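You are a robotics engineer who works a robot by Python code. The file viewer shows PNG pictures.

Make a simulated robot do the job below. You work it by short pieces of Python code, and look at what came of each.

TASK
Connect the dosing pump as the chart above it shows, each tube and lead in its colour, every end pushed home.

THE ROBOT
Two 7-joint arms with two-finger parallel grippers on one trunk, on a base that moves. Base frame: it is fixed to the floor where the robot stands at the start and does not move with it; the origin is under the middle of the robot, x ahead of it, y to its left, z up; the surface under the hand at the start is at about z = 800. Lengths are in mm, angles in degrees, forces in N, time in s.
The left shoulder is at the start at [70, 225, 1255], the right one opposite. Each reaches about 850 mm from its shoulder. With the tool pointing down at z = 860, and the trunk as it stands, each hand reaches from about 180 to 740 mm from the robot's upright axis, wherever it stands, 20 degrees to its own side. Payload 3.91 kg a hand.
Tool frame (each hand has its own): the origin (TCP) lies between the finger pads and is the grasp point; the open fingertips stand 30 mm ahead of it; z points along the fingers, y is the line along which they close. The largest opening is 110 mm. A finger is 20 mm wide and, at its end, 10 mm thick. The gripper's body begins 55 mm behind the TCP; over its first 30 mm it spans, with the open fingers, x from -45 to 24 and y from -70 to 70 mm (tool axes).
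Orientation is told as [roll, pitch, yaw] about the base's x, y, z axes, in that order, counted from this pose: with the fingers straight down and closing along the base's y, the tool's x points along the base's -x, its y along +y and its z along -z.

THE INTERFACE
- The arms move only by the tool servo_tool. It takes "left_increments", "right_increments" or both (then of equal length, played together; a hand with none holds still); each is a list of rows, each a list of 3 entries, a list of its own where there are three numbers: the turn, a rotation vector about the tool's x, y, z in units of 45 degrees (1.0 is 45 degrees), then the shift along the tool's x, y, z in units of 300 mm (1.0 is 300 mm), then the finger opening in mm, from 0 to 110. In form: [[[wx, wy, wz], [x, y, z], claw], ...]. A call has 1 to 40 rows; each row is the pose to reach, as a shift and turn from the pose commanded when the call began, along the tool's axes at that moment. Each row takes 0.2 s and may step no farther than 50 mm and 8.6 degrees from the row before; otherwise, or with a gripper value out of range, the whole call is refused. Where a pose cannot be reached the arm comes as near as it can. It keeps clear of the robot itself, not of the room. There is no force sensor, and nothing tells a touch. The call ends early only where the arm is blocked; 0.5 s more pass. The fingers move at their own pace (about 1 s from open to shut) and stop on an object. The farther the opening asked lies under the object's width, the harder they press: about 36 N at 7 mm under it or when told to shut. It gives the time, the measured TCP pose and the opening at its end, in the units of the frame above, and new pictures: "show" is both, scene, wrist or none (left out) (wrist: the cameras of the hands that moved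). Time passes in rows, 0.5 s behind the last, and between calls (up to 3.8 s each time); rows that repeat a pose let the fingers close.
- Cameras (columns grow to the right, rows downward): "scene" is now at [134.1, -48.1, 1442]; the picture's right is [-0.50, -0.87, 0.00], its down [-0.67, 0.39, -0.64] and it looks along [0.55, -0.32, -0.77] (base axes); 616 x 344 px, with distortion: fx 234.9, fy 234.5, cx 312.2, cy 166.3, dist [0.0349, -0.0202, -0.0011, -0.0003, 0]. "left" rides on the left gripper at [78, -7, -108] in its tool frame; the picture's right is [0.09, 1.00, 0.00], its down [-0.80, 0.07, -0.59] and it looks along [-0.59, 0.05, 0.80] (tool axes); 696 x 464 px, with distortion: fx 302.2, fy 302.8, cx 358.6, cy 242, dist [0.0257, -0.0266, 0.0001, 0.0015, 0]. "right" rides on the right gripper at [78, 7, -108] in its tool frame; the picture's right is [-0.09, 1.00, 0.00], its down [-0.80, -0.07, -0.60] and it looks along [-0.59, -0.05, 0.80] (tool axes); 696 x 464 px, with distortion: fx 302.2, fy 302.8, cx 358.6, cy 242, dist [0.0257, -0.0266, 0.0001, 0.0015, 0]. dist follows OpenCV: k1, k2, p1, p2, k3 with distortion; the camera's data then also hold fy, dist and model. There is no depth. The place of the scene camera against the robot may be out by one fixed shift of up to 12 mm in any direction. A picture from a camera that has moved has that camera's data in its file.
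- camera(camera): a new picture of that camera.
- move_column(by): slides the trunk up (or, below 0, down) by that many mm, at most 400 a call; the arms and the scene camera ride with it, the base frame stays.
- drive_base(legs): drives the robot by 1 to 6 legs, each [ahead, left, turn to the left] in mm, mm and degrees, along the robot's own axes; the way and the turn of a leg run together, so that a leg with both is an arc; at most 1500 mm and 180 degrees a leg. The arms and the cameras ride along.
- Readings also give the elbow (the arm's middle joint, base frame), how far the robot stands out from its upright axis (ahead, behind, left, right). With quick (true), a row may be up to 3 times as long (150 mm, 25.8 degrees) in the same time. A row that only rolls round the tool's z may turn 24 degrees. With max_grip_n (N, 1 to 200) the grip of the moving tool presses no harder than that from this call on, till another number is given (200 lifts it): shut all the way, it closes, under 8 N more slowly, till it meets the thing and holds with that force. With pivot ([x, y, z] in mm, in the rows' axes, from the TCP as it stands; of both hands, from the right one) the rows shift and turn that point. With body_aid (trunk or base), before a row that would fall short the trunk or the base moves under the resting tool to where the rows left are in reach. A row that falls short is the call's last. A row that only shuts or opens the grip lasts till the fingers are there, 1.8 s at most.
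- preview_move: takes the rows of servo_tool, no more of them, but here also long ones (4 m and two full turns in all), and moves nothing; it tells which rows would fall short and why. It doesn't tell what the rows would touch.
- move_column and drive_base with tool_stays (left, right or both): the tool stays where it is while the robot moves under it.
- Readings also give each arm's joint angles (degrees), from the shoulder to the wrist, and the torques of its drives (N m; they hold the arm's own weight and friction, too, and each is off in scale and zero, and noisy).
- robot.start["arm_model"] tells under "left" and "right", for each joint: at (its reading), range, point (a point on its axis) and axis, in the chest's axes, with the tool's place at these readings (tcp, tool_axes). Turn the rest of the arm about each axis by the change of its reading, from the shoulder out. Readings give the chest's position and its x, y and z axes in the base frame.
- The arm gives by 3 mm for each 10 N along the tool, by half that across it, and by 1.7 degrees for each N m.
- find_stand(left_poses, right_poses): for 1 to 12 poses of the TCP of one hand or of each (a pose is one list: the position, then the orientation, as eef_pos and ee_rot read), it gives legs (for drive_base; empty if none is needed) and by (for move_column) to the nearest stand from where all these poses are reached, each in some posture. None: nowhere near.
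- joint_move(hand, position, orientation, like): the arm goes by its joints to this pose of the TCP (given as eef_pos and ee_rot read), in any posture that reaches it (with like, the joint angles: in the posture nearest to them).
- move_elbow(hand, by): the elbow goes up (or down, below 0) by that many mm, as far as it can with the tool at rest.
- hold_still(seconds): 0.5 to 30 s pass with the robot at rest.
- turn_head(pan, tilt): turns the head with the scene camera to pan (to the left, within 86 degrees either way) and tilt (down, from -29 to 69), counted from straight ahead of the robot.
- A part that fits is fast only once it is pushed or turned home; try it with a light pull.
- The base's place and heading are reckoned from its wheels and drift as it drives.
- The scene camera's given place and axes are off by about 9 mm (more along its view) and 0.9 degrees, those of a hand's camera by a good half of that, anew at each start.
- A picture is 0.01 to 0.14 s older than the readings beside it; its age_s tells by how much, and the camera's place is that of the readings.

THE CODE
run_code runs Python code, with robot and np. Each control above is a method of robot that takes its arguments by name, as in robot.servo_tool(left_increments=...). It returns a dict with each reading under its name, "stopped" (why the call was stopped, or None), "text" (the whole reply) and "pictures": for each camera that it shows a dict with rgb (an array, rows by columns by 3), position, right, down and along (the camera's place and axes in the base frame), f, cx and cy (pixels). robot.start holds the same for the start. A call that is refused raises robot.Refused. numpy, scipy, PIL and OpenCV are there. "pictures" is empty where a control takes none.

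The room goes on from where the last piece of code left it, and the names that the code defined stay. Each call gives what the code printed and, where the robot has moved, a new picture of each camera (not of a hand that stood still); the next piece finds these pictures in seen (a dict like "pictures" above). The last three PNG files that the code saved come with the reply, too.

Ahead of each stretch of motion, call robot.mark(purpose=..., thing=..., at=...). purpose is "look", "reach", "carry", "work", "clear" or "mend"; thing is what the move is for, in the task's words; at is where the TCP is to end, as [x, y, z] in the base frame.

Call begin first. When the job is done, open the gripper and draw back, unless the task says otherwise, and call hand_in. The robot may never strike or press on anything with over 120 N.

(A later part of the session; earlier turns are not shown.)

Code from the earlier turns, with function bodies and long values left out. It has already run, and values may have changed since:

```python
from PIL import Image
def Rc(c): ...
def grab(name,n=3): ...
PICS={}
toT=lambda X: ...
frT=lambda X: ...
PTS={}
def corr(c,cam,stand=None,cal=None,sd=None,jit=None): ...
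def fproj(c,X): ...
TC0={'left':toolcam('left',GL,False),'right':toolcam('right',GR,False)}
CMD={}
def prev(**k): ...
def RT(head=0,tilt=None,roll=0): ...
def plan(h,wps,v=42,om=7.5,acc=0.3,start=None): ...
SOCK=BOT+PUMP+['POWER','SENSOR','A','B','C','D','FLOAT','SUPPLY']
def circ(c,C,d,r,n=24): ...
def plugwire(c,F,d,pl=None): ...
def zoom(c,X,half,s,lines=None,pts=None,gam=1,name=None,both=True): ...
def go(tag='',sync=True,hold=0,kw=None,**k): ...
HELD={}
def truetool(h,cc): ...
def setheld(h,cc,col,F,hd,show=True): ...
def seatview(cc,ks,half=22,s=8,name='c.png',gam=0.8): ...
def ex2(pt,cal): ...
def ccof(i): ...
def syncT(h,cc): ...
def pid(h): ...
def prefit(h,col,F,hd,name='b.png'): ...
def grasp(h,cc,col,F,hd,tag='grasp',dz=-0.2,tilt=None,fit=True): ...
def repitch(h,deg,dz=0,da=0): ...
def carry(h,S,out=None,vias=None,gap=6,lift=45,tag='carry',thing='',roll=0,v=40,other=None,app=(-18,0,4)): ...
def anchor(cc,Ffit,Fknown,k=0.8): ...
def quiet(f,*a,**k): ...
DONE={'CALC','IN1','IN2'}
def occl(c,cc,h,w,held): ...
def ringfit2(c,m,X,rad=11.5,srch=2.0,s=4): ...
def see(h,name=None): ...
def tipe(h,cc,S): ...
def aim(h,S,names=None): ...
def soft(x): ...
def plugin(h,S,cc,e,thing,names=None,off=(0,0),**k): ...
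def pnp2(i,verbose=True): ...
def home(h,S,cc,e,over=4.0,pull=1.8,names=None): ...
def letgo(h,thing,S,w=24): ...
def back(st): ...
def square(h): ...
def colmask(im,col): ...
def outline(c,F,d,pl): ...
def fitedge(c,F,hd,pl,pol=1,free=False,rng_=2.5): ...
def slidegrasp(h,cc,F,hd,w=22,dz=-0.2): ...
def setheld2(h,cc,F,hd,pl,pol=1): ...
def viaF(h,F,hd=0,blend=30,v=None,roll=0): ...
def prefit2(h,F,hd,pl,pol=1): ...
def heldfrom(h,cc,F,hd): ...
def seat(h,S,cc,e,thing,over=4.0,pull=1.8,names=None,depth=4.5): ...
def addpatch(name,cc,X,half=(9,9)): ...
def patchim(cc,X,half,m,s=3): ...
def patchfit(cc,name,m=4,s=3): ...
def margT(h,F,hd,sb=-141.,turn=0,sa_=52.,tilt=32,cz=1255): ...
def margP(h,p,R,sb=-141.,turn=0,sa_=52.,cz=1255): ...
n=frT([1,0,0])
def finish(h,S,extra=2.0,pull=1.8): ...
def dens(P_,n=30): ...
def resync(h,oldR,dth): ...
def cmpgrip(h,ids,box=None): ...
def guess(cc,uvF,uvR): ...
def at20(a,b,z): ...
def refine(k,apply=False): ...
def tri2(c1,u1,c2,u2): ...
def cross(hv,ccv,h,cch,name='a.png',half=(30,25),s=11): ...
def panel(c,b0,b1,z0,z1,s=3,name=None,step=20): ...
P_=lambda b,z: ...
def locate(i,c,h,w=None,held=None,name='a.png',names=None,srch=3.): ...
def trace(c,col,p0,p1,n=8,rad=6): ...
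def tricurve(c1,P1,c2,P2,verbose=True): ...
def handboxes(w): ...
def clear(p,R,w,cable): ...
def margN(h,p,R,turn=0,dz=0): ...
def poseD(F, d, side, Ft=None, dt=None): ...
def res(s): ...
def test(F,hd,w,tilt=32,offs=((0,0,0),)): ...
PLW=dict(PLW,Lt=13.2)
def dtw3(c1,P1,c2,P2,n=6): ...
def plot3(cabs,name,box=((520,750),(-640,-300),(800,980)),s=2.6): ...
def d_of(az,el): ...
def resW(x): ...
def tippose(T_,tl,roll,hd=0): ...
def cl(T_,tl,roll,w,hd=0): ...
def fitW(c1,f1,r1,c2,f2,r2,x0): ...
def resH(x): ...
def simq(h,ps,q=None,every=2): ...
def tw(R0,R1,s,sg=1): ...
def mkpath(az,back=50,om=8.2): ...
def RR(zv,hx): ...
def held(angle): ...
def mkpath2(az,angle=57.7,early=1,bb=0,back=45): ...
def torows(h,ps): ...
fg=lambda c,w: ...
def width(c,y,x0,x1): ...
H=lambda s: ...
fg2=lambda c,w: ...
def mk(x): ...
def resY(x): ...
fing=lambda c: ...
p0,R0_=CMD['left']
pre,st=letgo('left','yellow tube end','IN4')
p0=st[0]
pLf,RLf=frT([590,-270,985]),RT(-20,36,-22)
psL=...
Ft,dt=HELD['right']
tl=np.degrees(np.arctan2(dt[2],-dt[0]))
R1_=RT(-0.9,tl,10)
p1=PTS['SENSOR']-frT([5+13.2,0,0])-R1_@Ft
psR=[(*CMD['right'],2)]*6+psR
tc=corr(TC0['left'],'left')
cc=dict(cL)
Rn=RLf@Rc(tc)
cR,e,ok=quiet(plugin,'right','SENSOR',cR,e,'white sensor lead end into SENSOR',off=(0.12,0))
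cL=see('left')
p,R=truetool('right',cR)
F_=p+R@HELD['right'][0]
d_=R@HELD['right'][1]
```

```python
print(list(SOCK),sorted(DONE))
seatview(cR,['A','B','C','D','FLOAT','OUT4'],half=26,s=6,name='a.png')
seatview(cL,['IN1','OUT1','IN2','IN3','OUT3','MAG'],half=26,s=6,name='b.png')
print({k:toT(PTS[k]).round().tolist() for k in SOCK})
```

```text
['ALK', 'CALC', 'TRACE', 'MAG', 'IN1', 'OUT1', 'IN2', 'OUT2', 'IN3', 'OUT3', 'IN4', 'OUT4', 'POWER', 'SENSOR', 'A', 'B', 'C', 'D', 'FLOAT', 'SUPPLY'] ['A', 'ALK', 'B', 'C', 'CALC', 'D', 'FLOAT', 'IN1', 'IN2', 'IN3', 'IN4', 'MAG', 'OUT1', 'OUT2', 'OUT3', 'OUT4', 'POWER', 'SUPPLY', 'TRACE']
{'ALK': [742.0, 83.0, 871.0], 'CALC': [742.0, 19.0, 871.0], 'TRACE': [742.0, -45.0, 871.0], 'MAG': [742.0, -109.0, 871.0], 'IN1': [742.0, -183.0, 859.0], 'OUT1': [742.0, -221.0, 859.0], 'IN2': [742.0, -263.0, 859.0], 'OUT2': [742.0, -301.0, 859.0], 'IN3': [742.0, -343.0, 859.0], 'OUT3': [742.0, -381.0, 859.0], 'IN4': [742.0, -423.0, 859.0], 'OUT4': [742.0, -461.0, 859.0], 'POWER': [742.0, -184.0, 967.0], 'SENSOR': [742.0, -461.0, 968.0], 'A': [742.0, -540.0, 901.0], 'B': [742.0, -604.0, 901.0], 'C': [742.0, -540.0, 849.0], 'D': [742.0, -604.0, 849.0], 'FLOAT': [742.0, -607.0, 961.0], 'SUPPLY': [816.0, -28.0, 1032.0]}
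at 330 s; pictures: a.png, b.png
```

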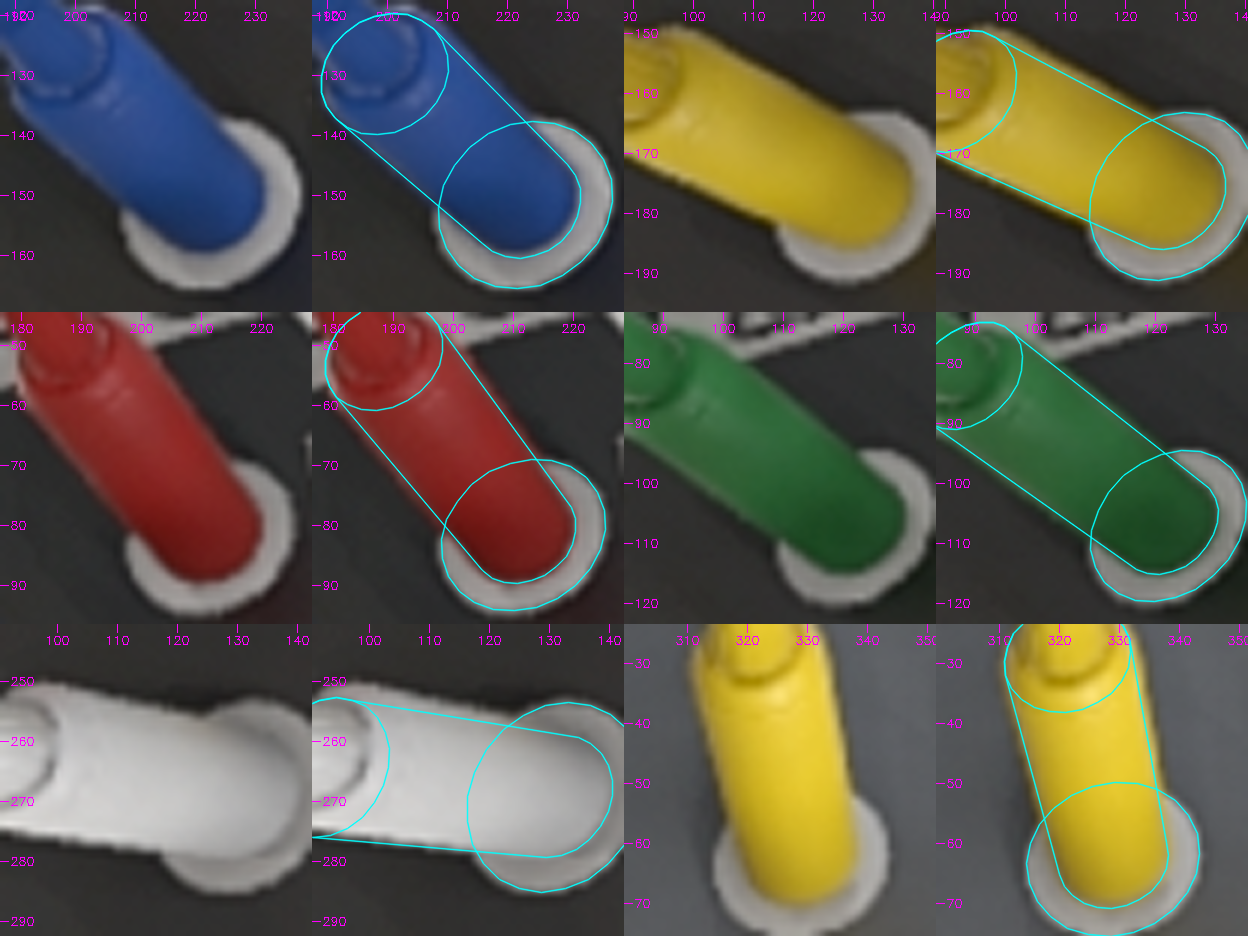

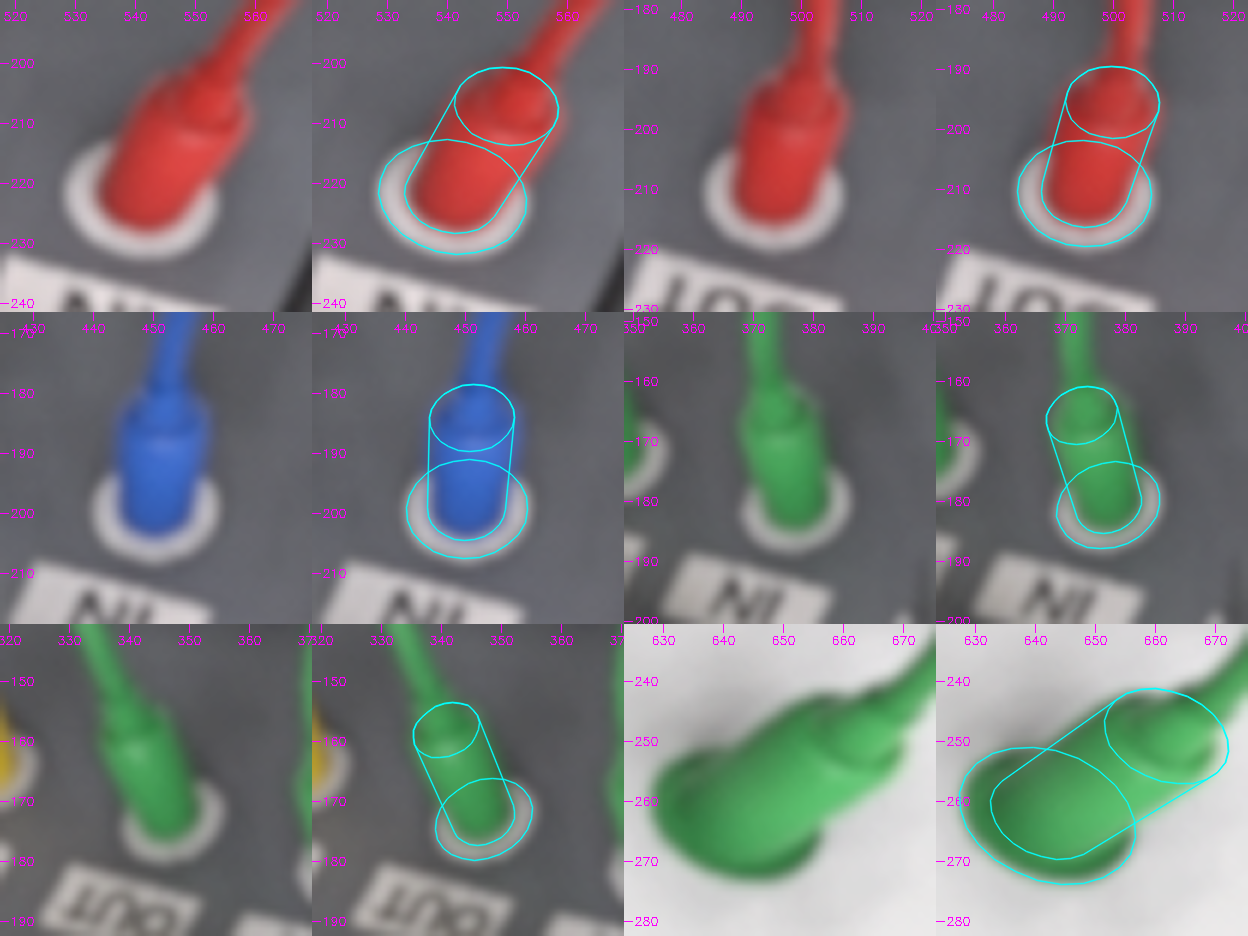

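```python
pre,st=letgo('right','white sensor lead end','SENSOR',w=28);p0,R0_=st[:2]
pRf,RRf=frT([580,-560,1040]),RT(8,40,15)
psR=pre+plan('right',[(p0-R0_[:,2]*30+[0,0,10],R0_,30,14,22),(pRf,RRf,50,0,32)],start=st)
pLf,RLf=frT([570,-110,1025]),RT(4,42,-22)
psL=plan('left',[(pLf,RLf,50,0,26)],v=26)
print(len(psL),len(psR),margN('left',pLf,RLf),margN('right',pRf,RRf))
robot.mark(purpose="clear",thing="dosing pump and its tubes and leads",at=pRf.tolist())
r=go('drawback',sync=False,left=psL,right=psR)
cL=see('left');cR=see('right')
cS=corr(grab('scene',6),'scene',4,jit=PICS['S1']['jit'])
Image.fromarray(cS['rgb']).resize((1848,1032),Image.LANCZOS).save('a.png')
Image.fromarray(cL['rgb']).resize((1392,928),Image.LANCZOS).save('b.png')
Image.fromarray(cR['rgb']).resize((1392,928),Image.LANCZOS).save('c.png')
```

```text
10 10 (20, [-24, 57, 34, 124, -62, -21, 112]) (23, [70, 48, -69, 116, -61, -30, 133])
drawback rows 10
stopped None t 333.7 chest z 1252.7
left tcpT [ 569.6 -110.9 1022. ] act-cmd [-0.4, -0.93, -3.05] rot [-0.74, -0.12, 0.06] read-cam [-1.  -2.   0.1] w 49.3 q [30, 108, -51, 127, -19, -9, 131]
right tcpT [ 580.6 -565.8 1039.7] act-cmd [0.59, -5.8, -0.31] rot [-0.23, 0.24, -0.34] read-cam [ 0.9  2.3 -0.5] w 50.1 q [74, 48, -74, 116, -60, -29, 136]
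  | left joints allow a turn about the tool's z of: [320.0, -40.0]
  | right joints allow a turn about the tool's z of: [40.0, -330.0]
pnp L127 shift [-0.3, -0.25, 1.07] rot [0.07, -0.06, -0.19] {'ALK': 0.2, 'CALC': 0.16, 'MAG': 0.32, 'IN1': 0.51, 'OUT2': 0.16, 'OUT3': 0.19, 'SENSOR': 0.25}
pnp L127 shift [-0.29, 0.16, 0.59] rot [0.01, -0.12, -0.17] {'ALK': 0.53, 'CALC': 0.46, 'MAG': 0.27, 'IN1': 0.62, 'OUT2': 0.62, 'OUT3': 0.37, 'SENSOR': 0.74, 'labC': 0.18, 'labA': 0.18, 'lI1': 0.2, 'lI2': 0.16, 'lO2': 0.22, 'lI3': 0.15, 'lI4': 0.17, 'lS': 0.23, 'lM': 0.19}
L127 true-cmd [-1.06, 3.65, -2.2]
pnp R108 shift [-0.07, 1.65, 1.08] rot [0.01, -0.04, 0.01] {'SENSOR': 0.03}
pnp R108 shift [0.78, 2.09, 1.14] rot [-0.03, -0.08, 0.1] {'SENSOR': 0.58, 'lI1': 0.14, 'lI2': 0.1, 'lO2': 0.09, 'lI3': 0.05, 'lO3': 0.02, 'lO4': 0.01, 'lO1': 0.07, 'lA': 0.09, 'lC': 0.11, 'lD': 0.11}
R108 true-cmd [0.53, 1.26, 0.98]
at 334 s; pictures: scene, right, left, a.png, b.png, c.png
```

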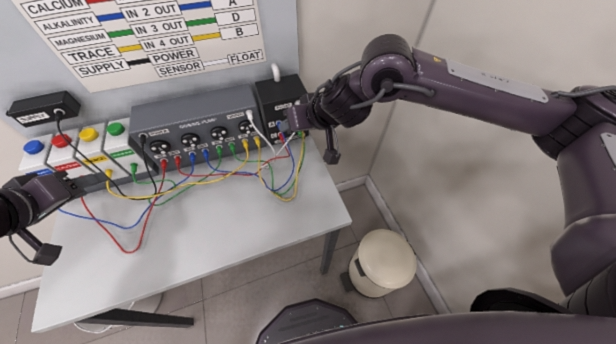

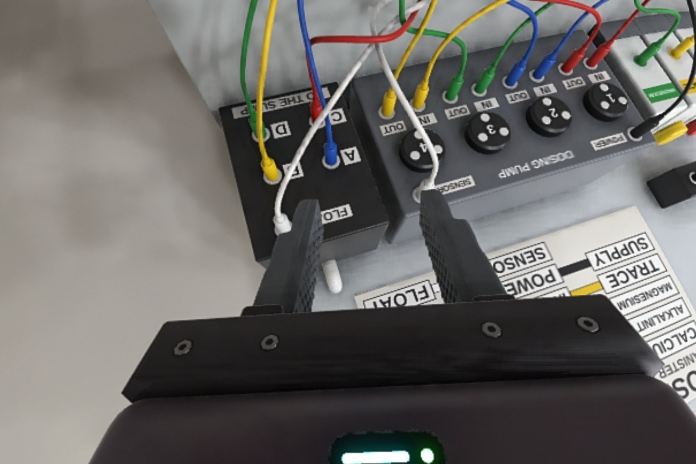

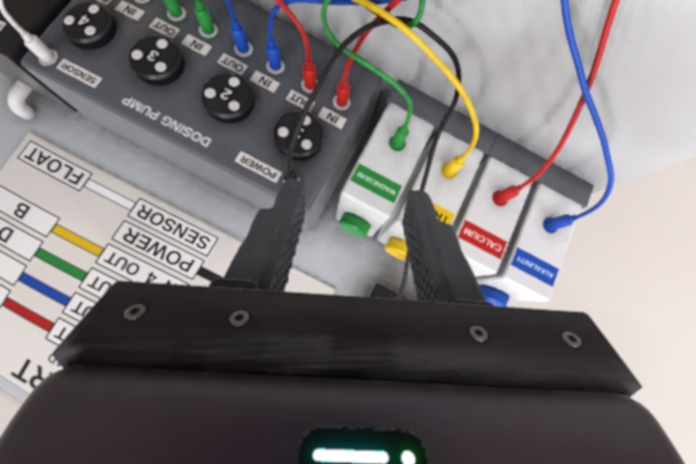

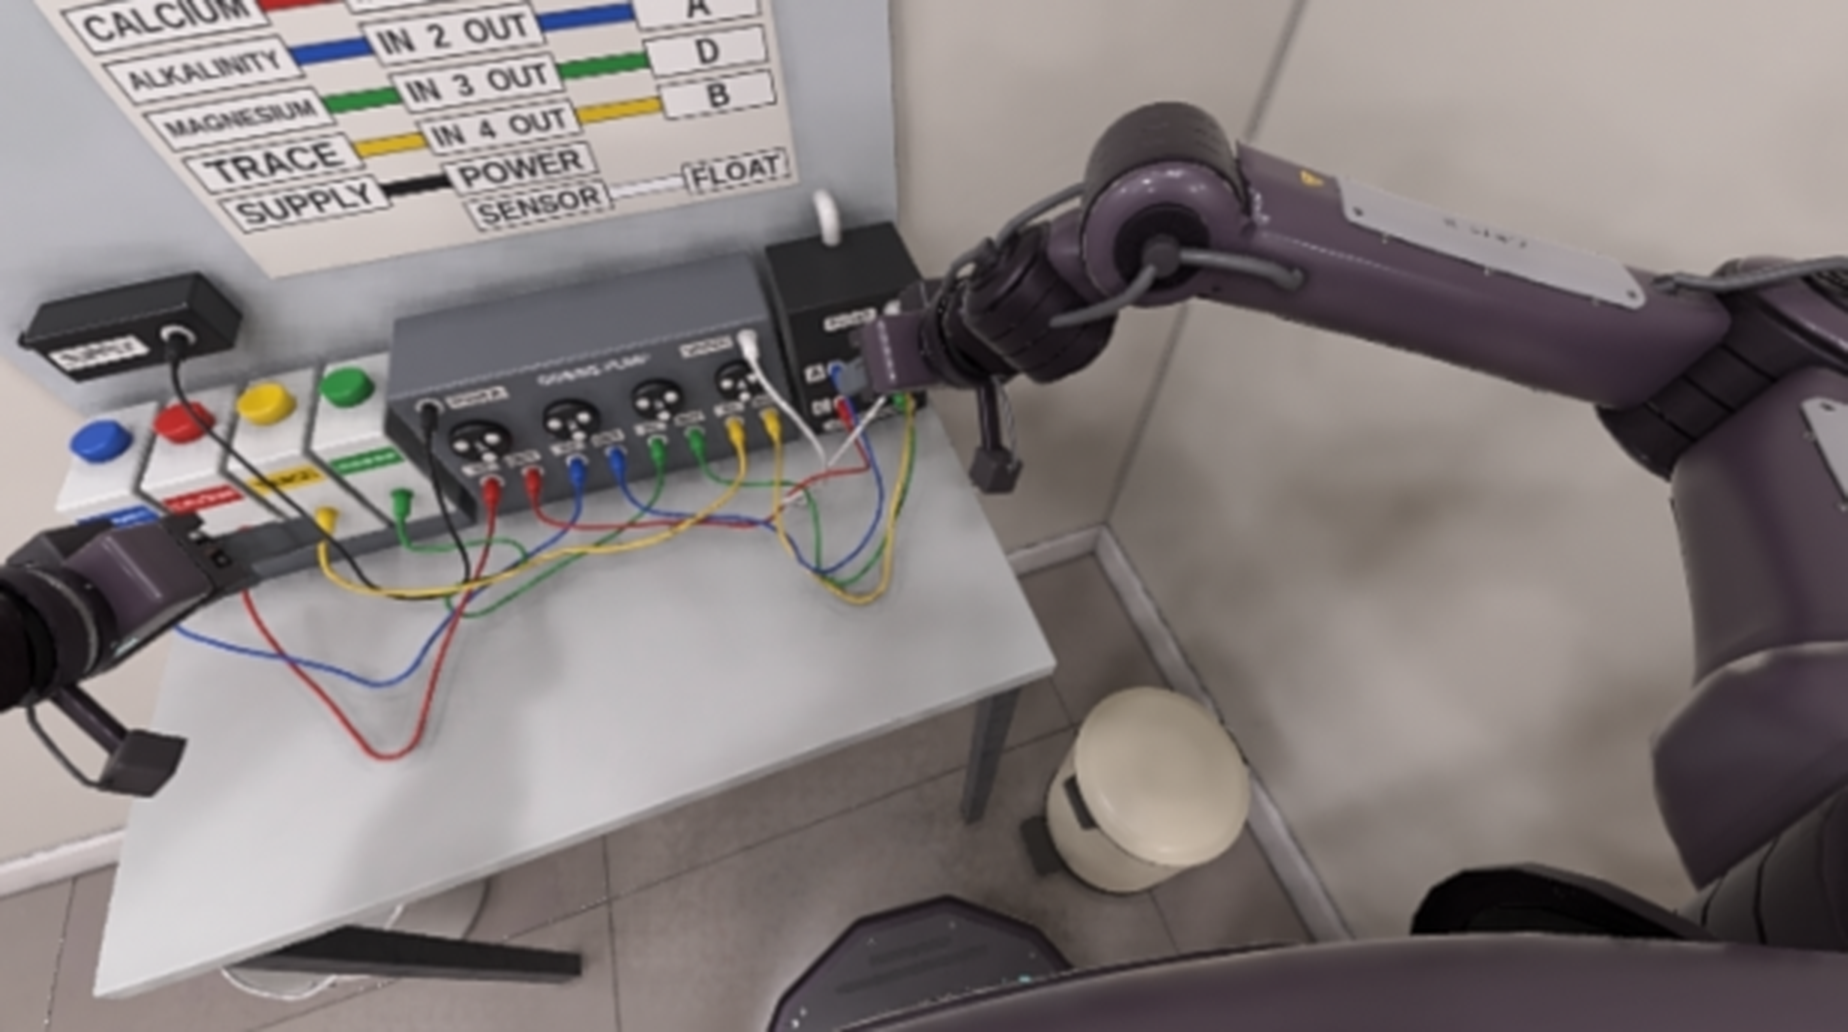

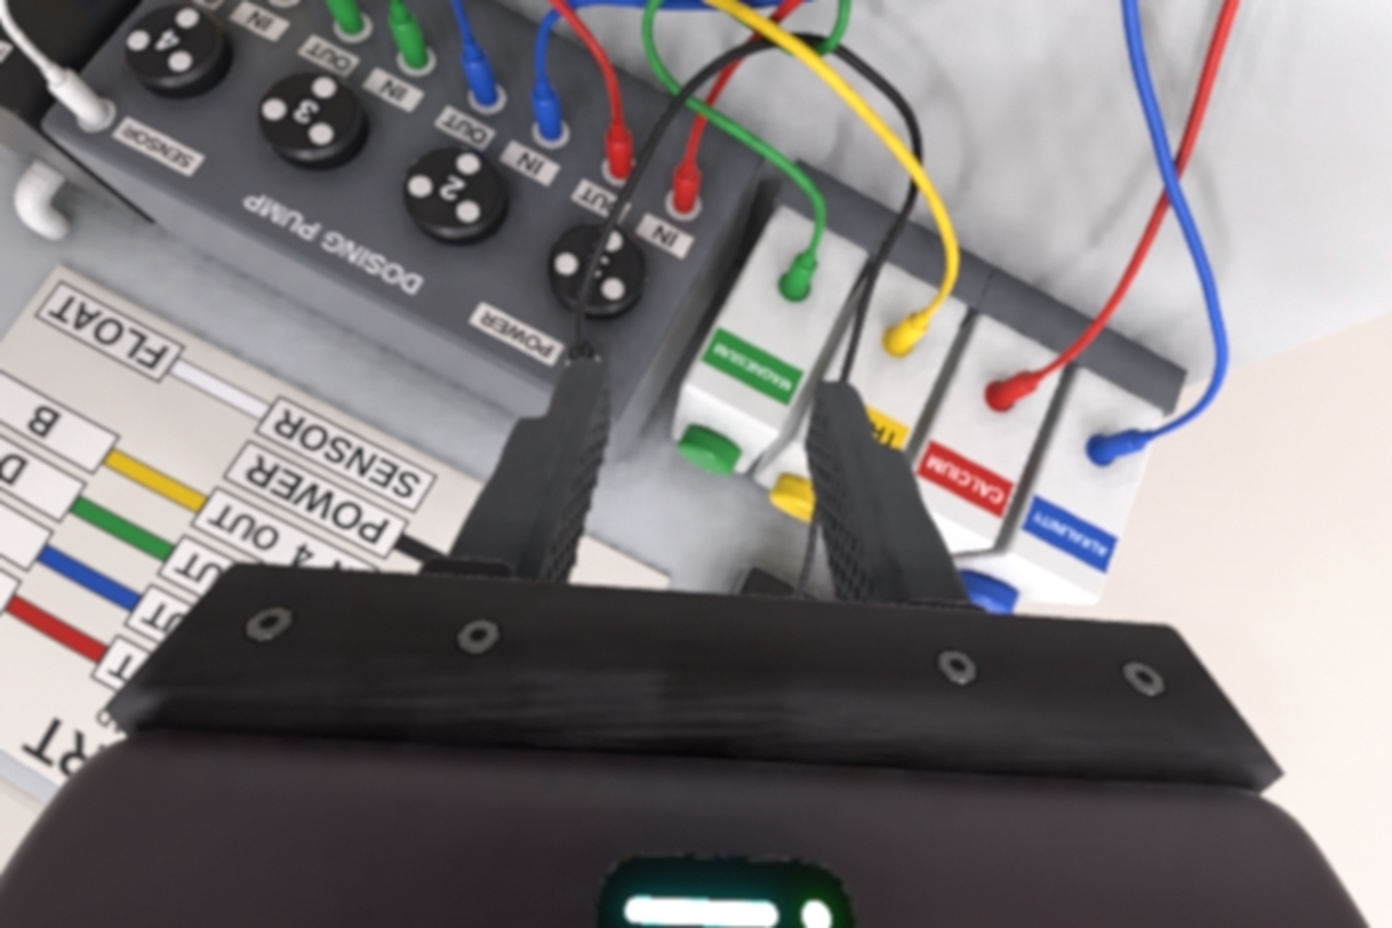

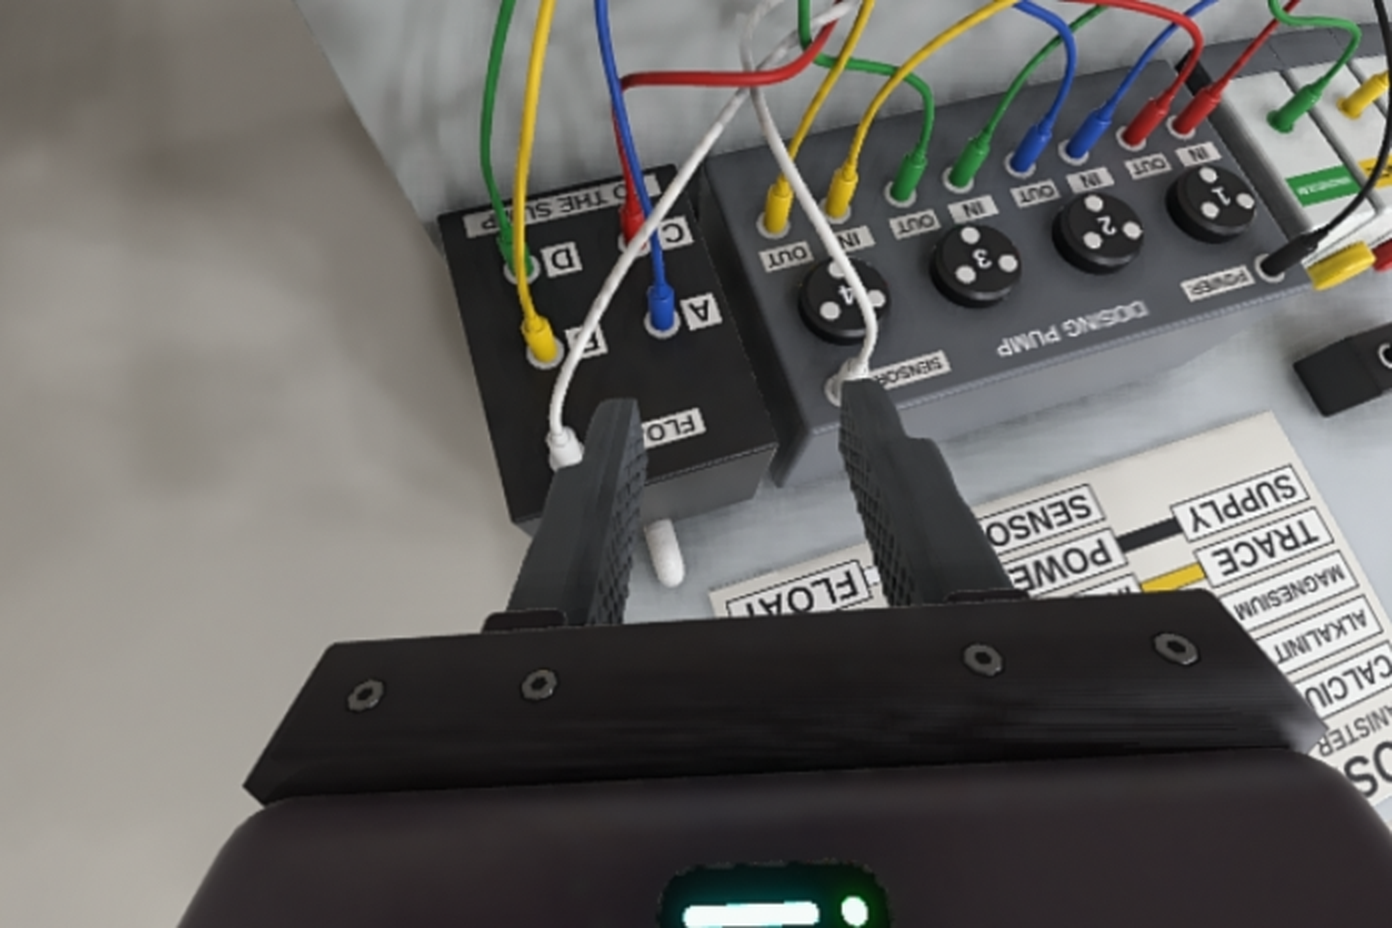

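```python
seatview(cL,['ALK','CALC','TRACE','MAG','SENSOR','OUT2'],half=24,s=6,name='a.png')
seatview(cR,['POWER','IN4','OUT2','B'],half=22,s=7,name='b.png')
cS=corr(grab('scene',10),'scene',4,jit=PICS['S1']['jit'])
seatview(cS,['SUPPLY','POWER'],half=14,s=12,name='c.png',gam=0.55)
```

```text
at 334 s; pictures: a.png, b.png, c.png
```

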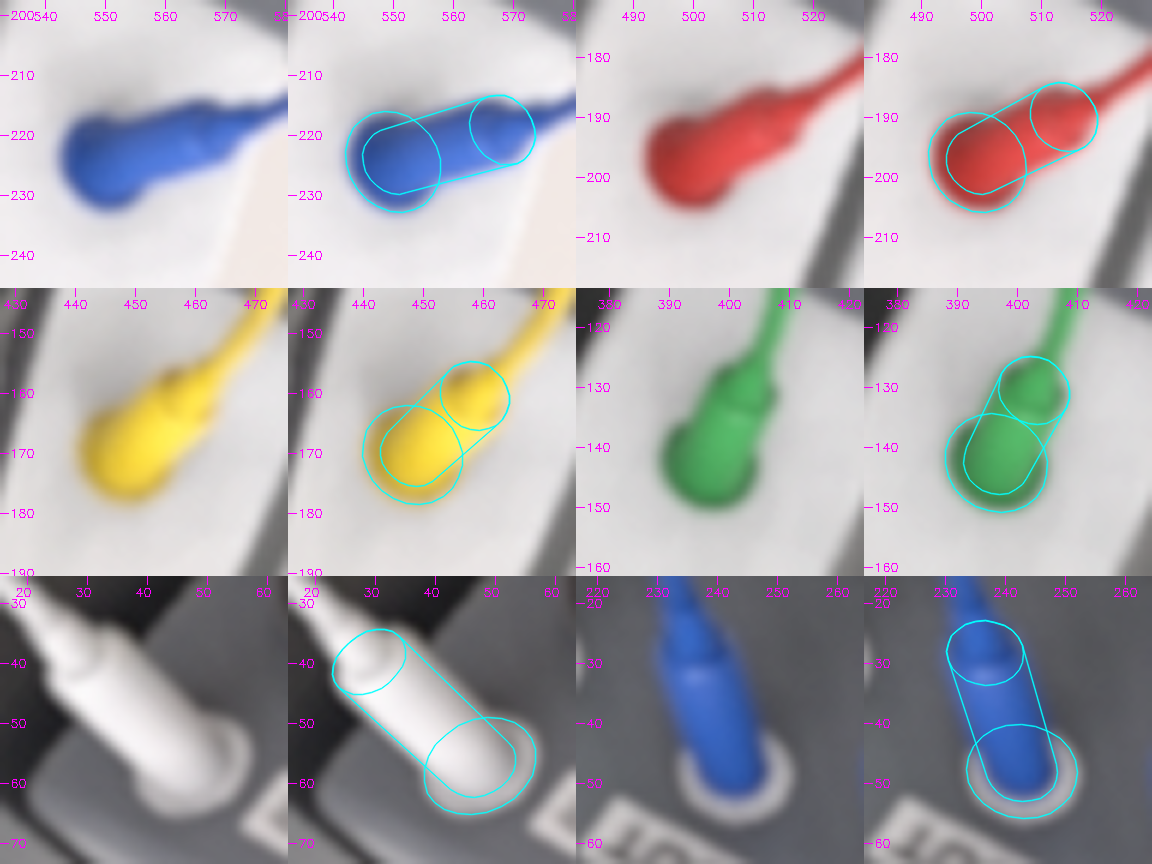

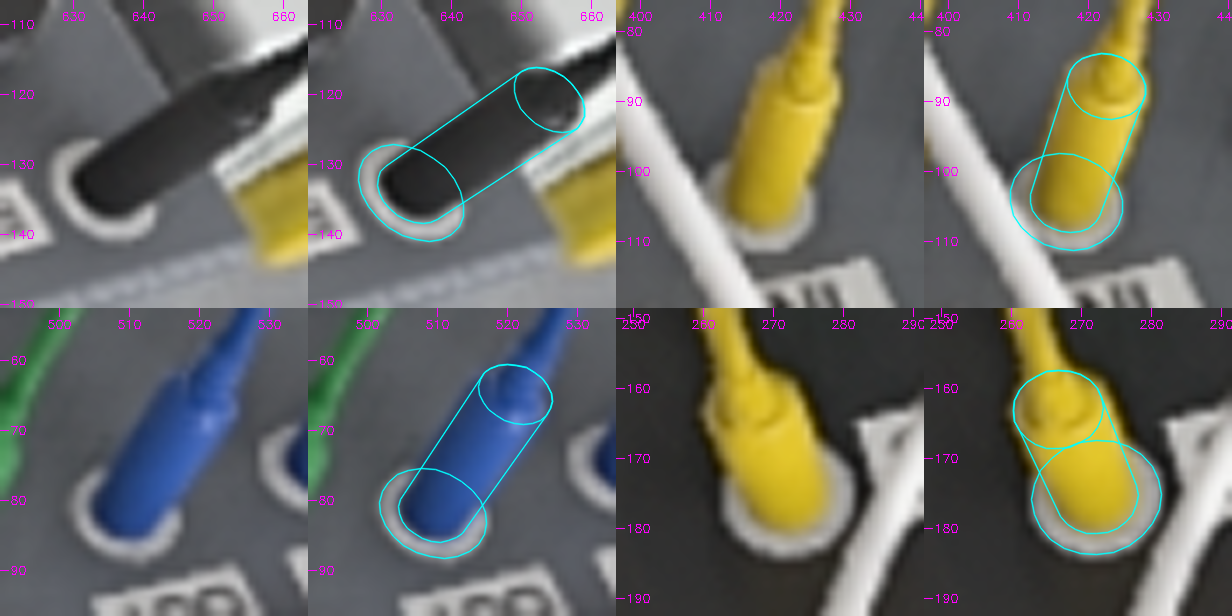

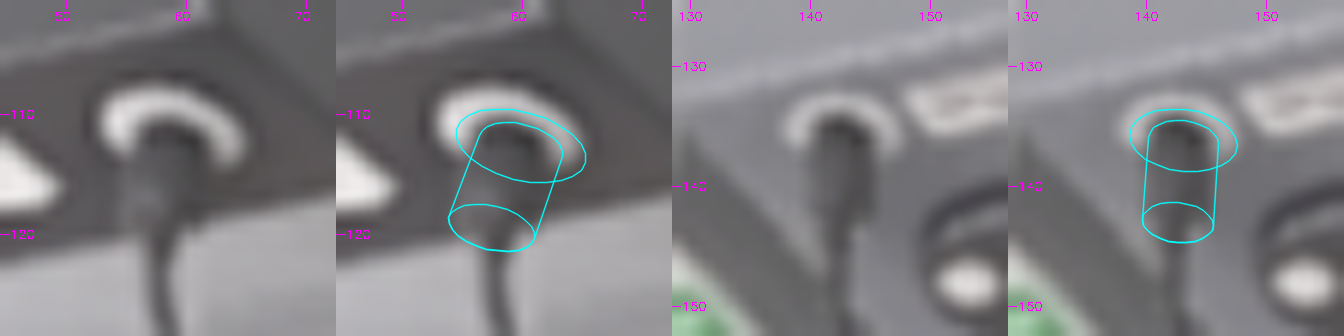

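Request:
hand_in()

```text
Handed in.
```

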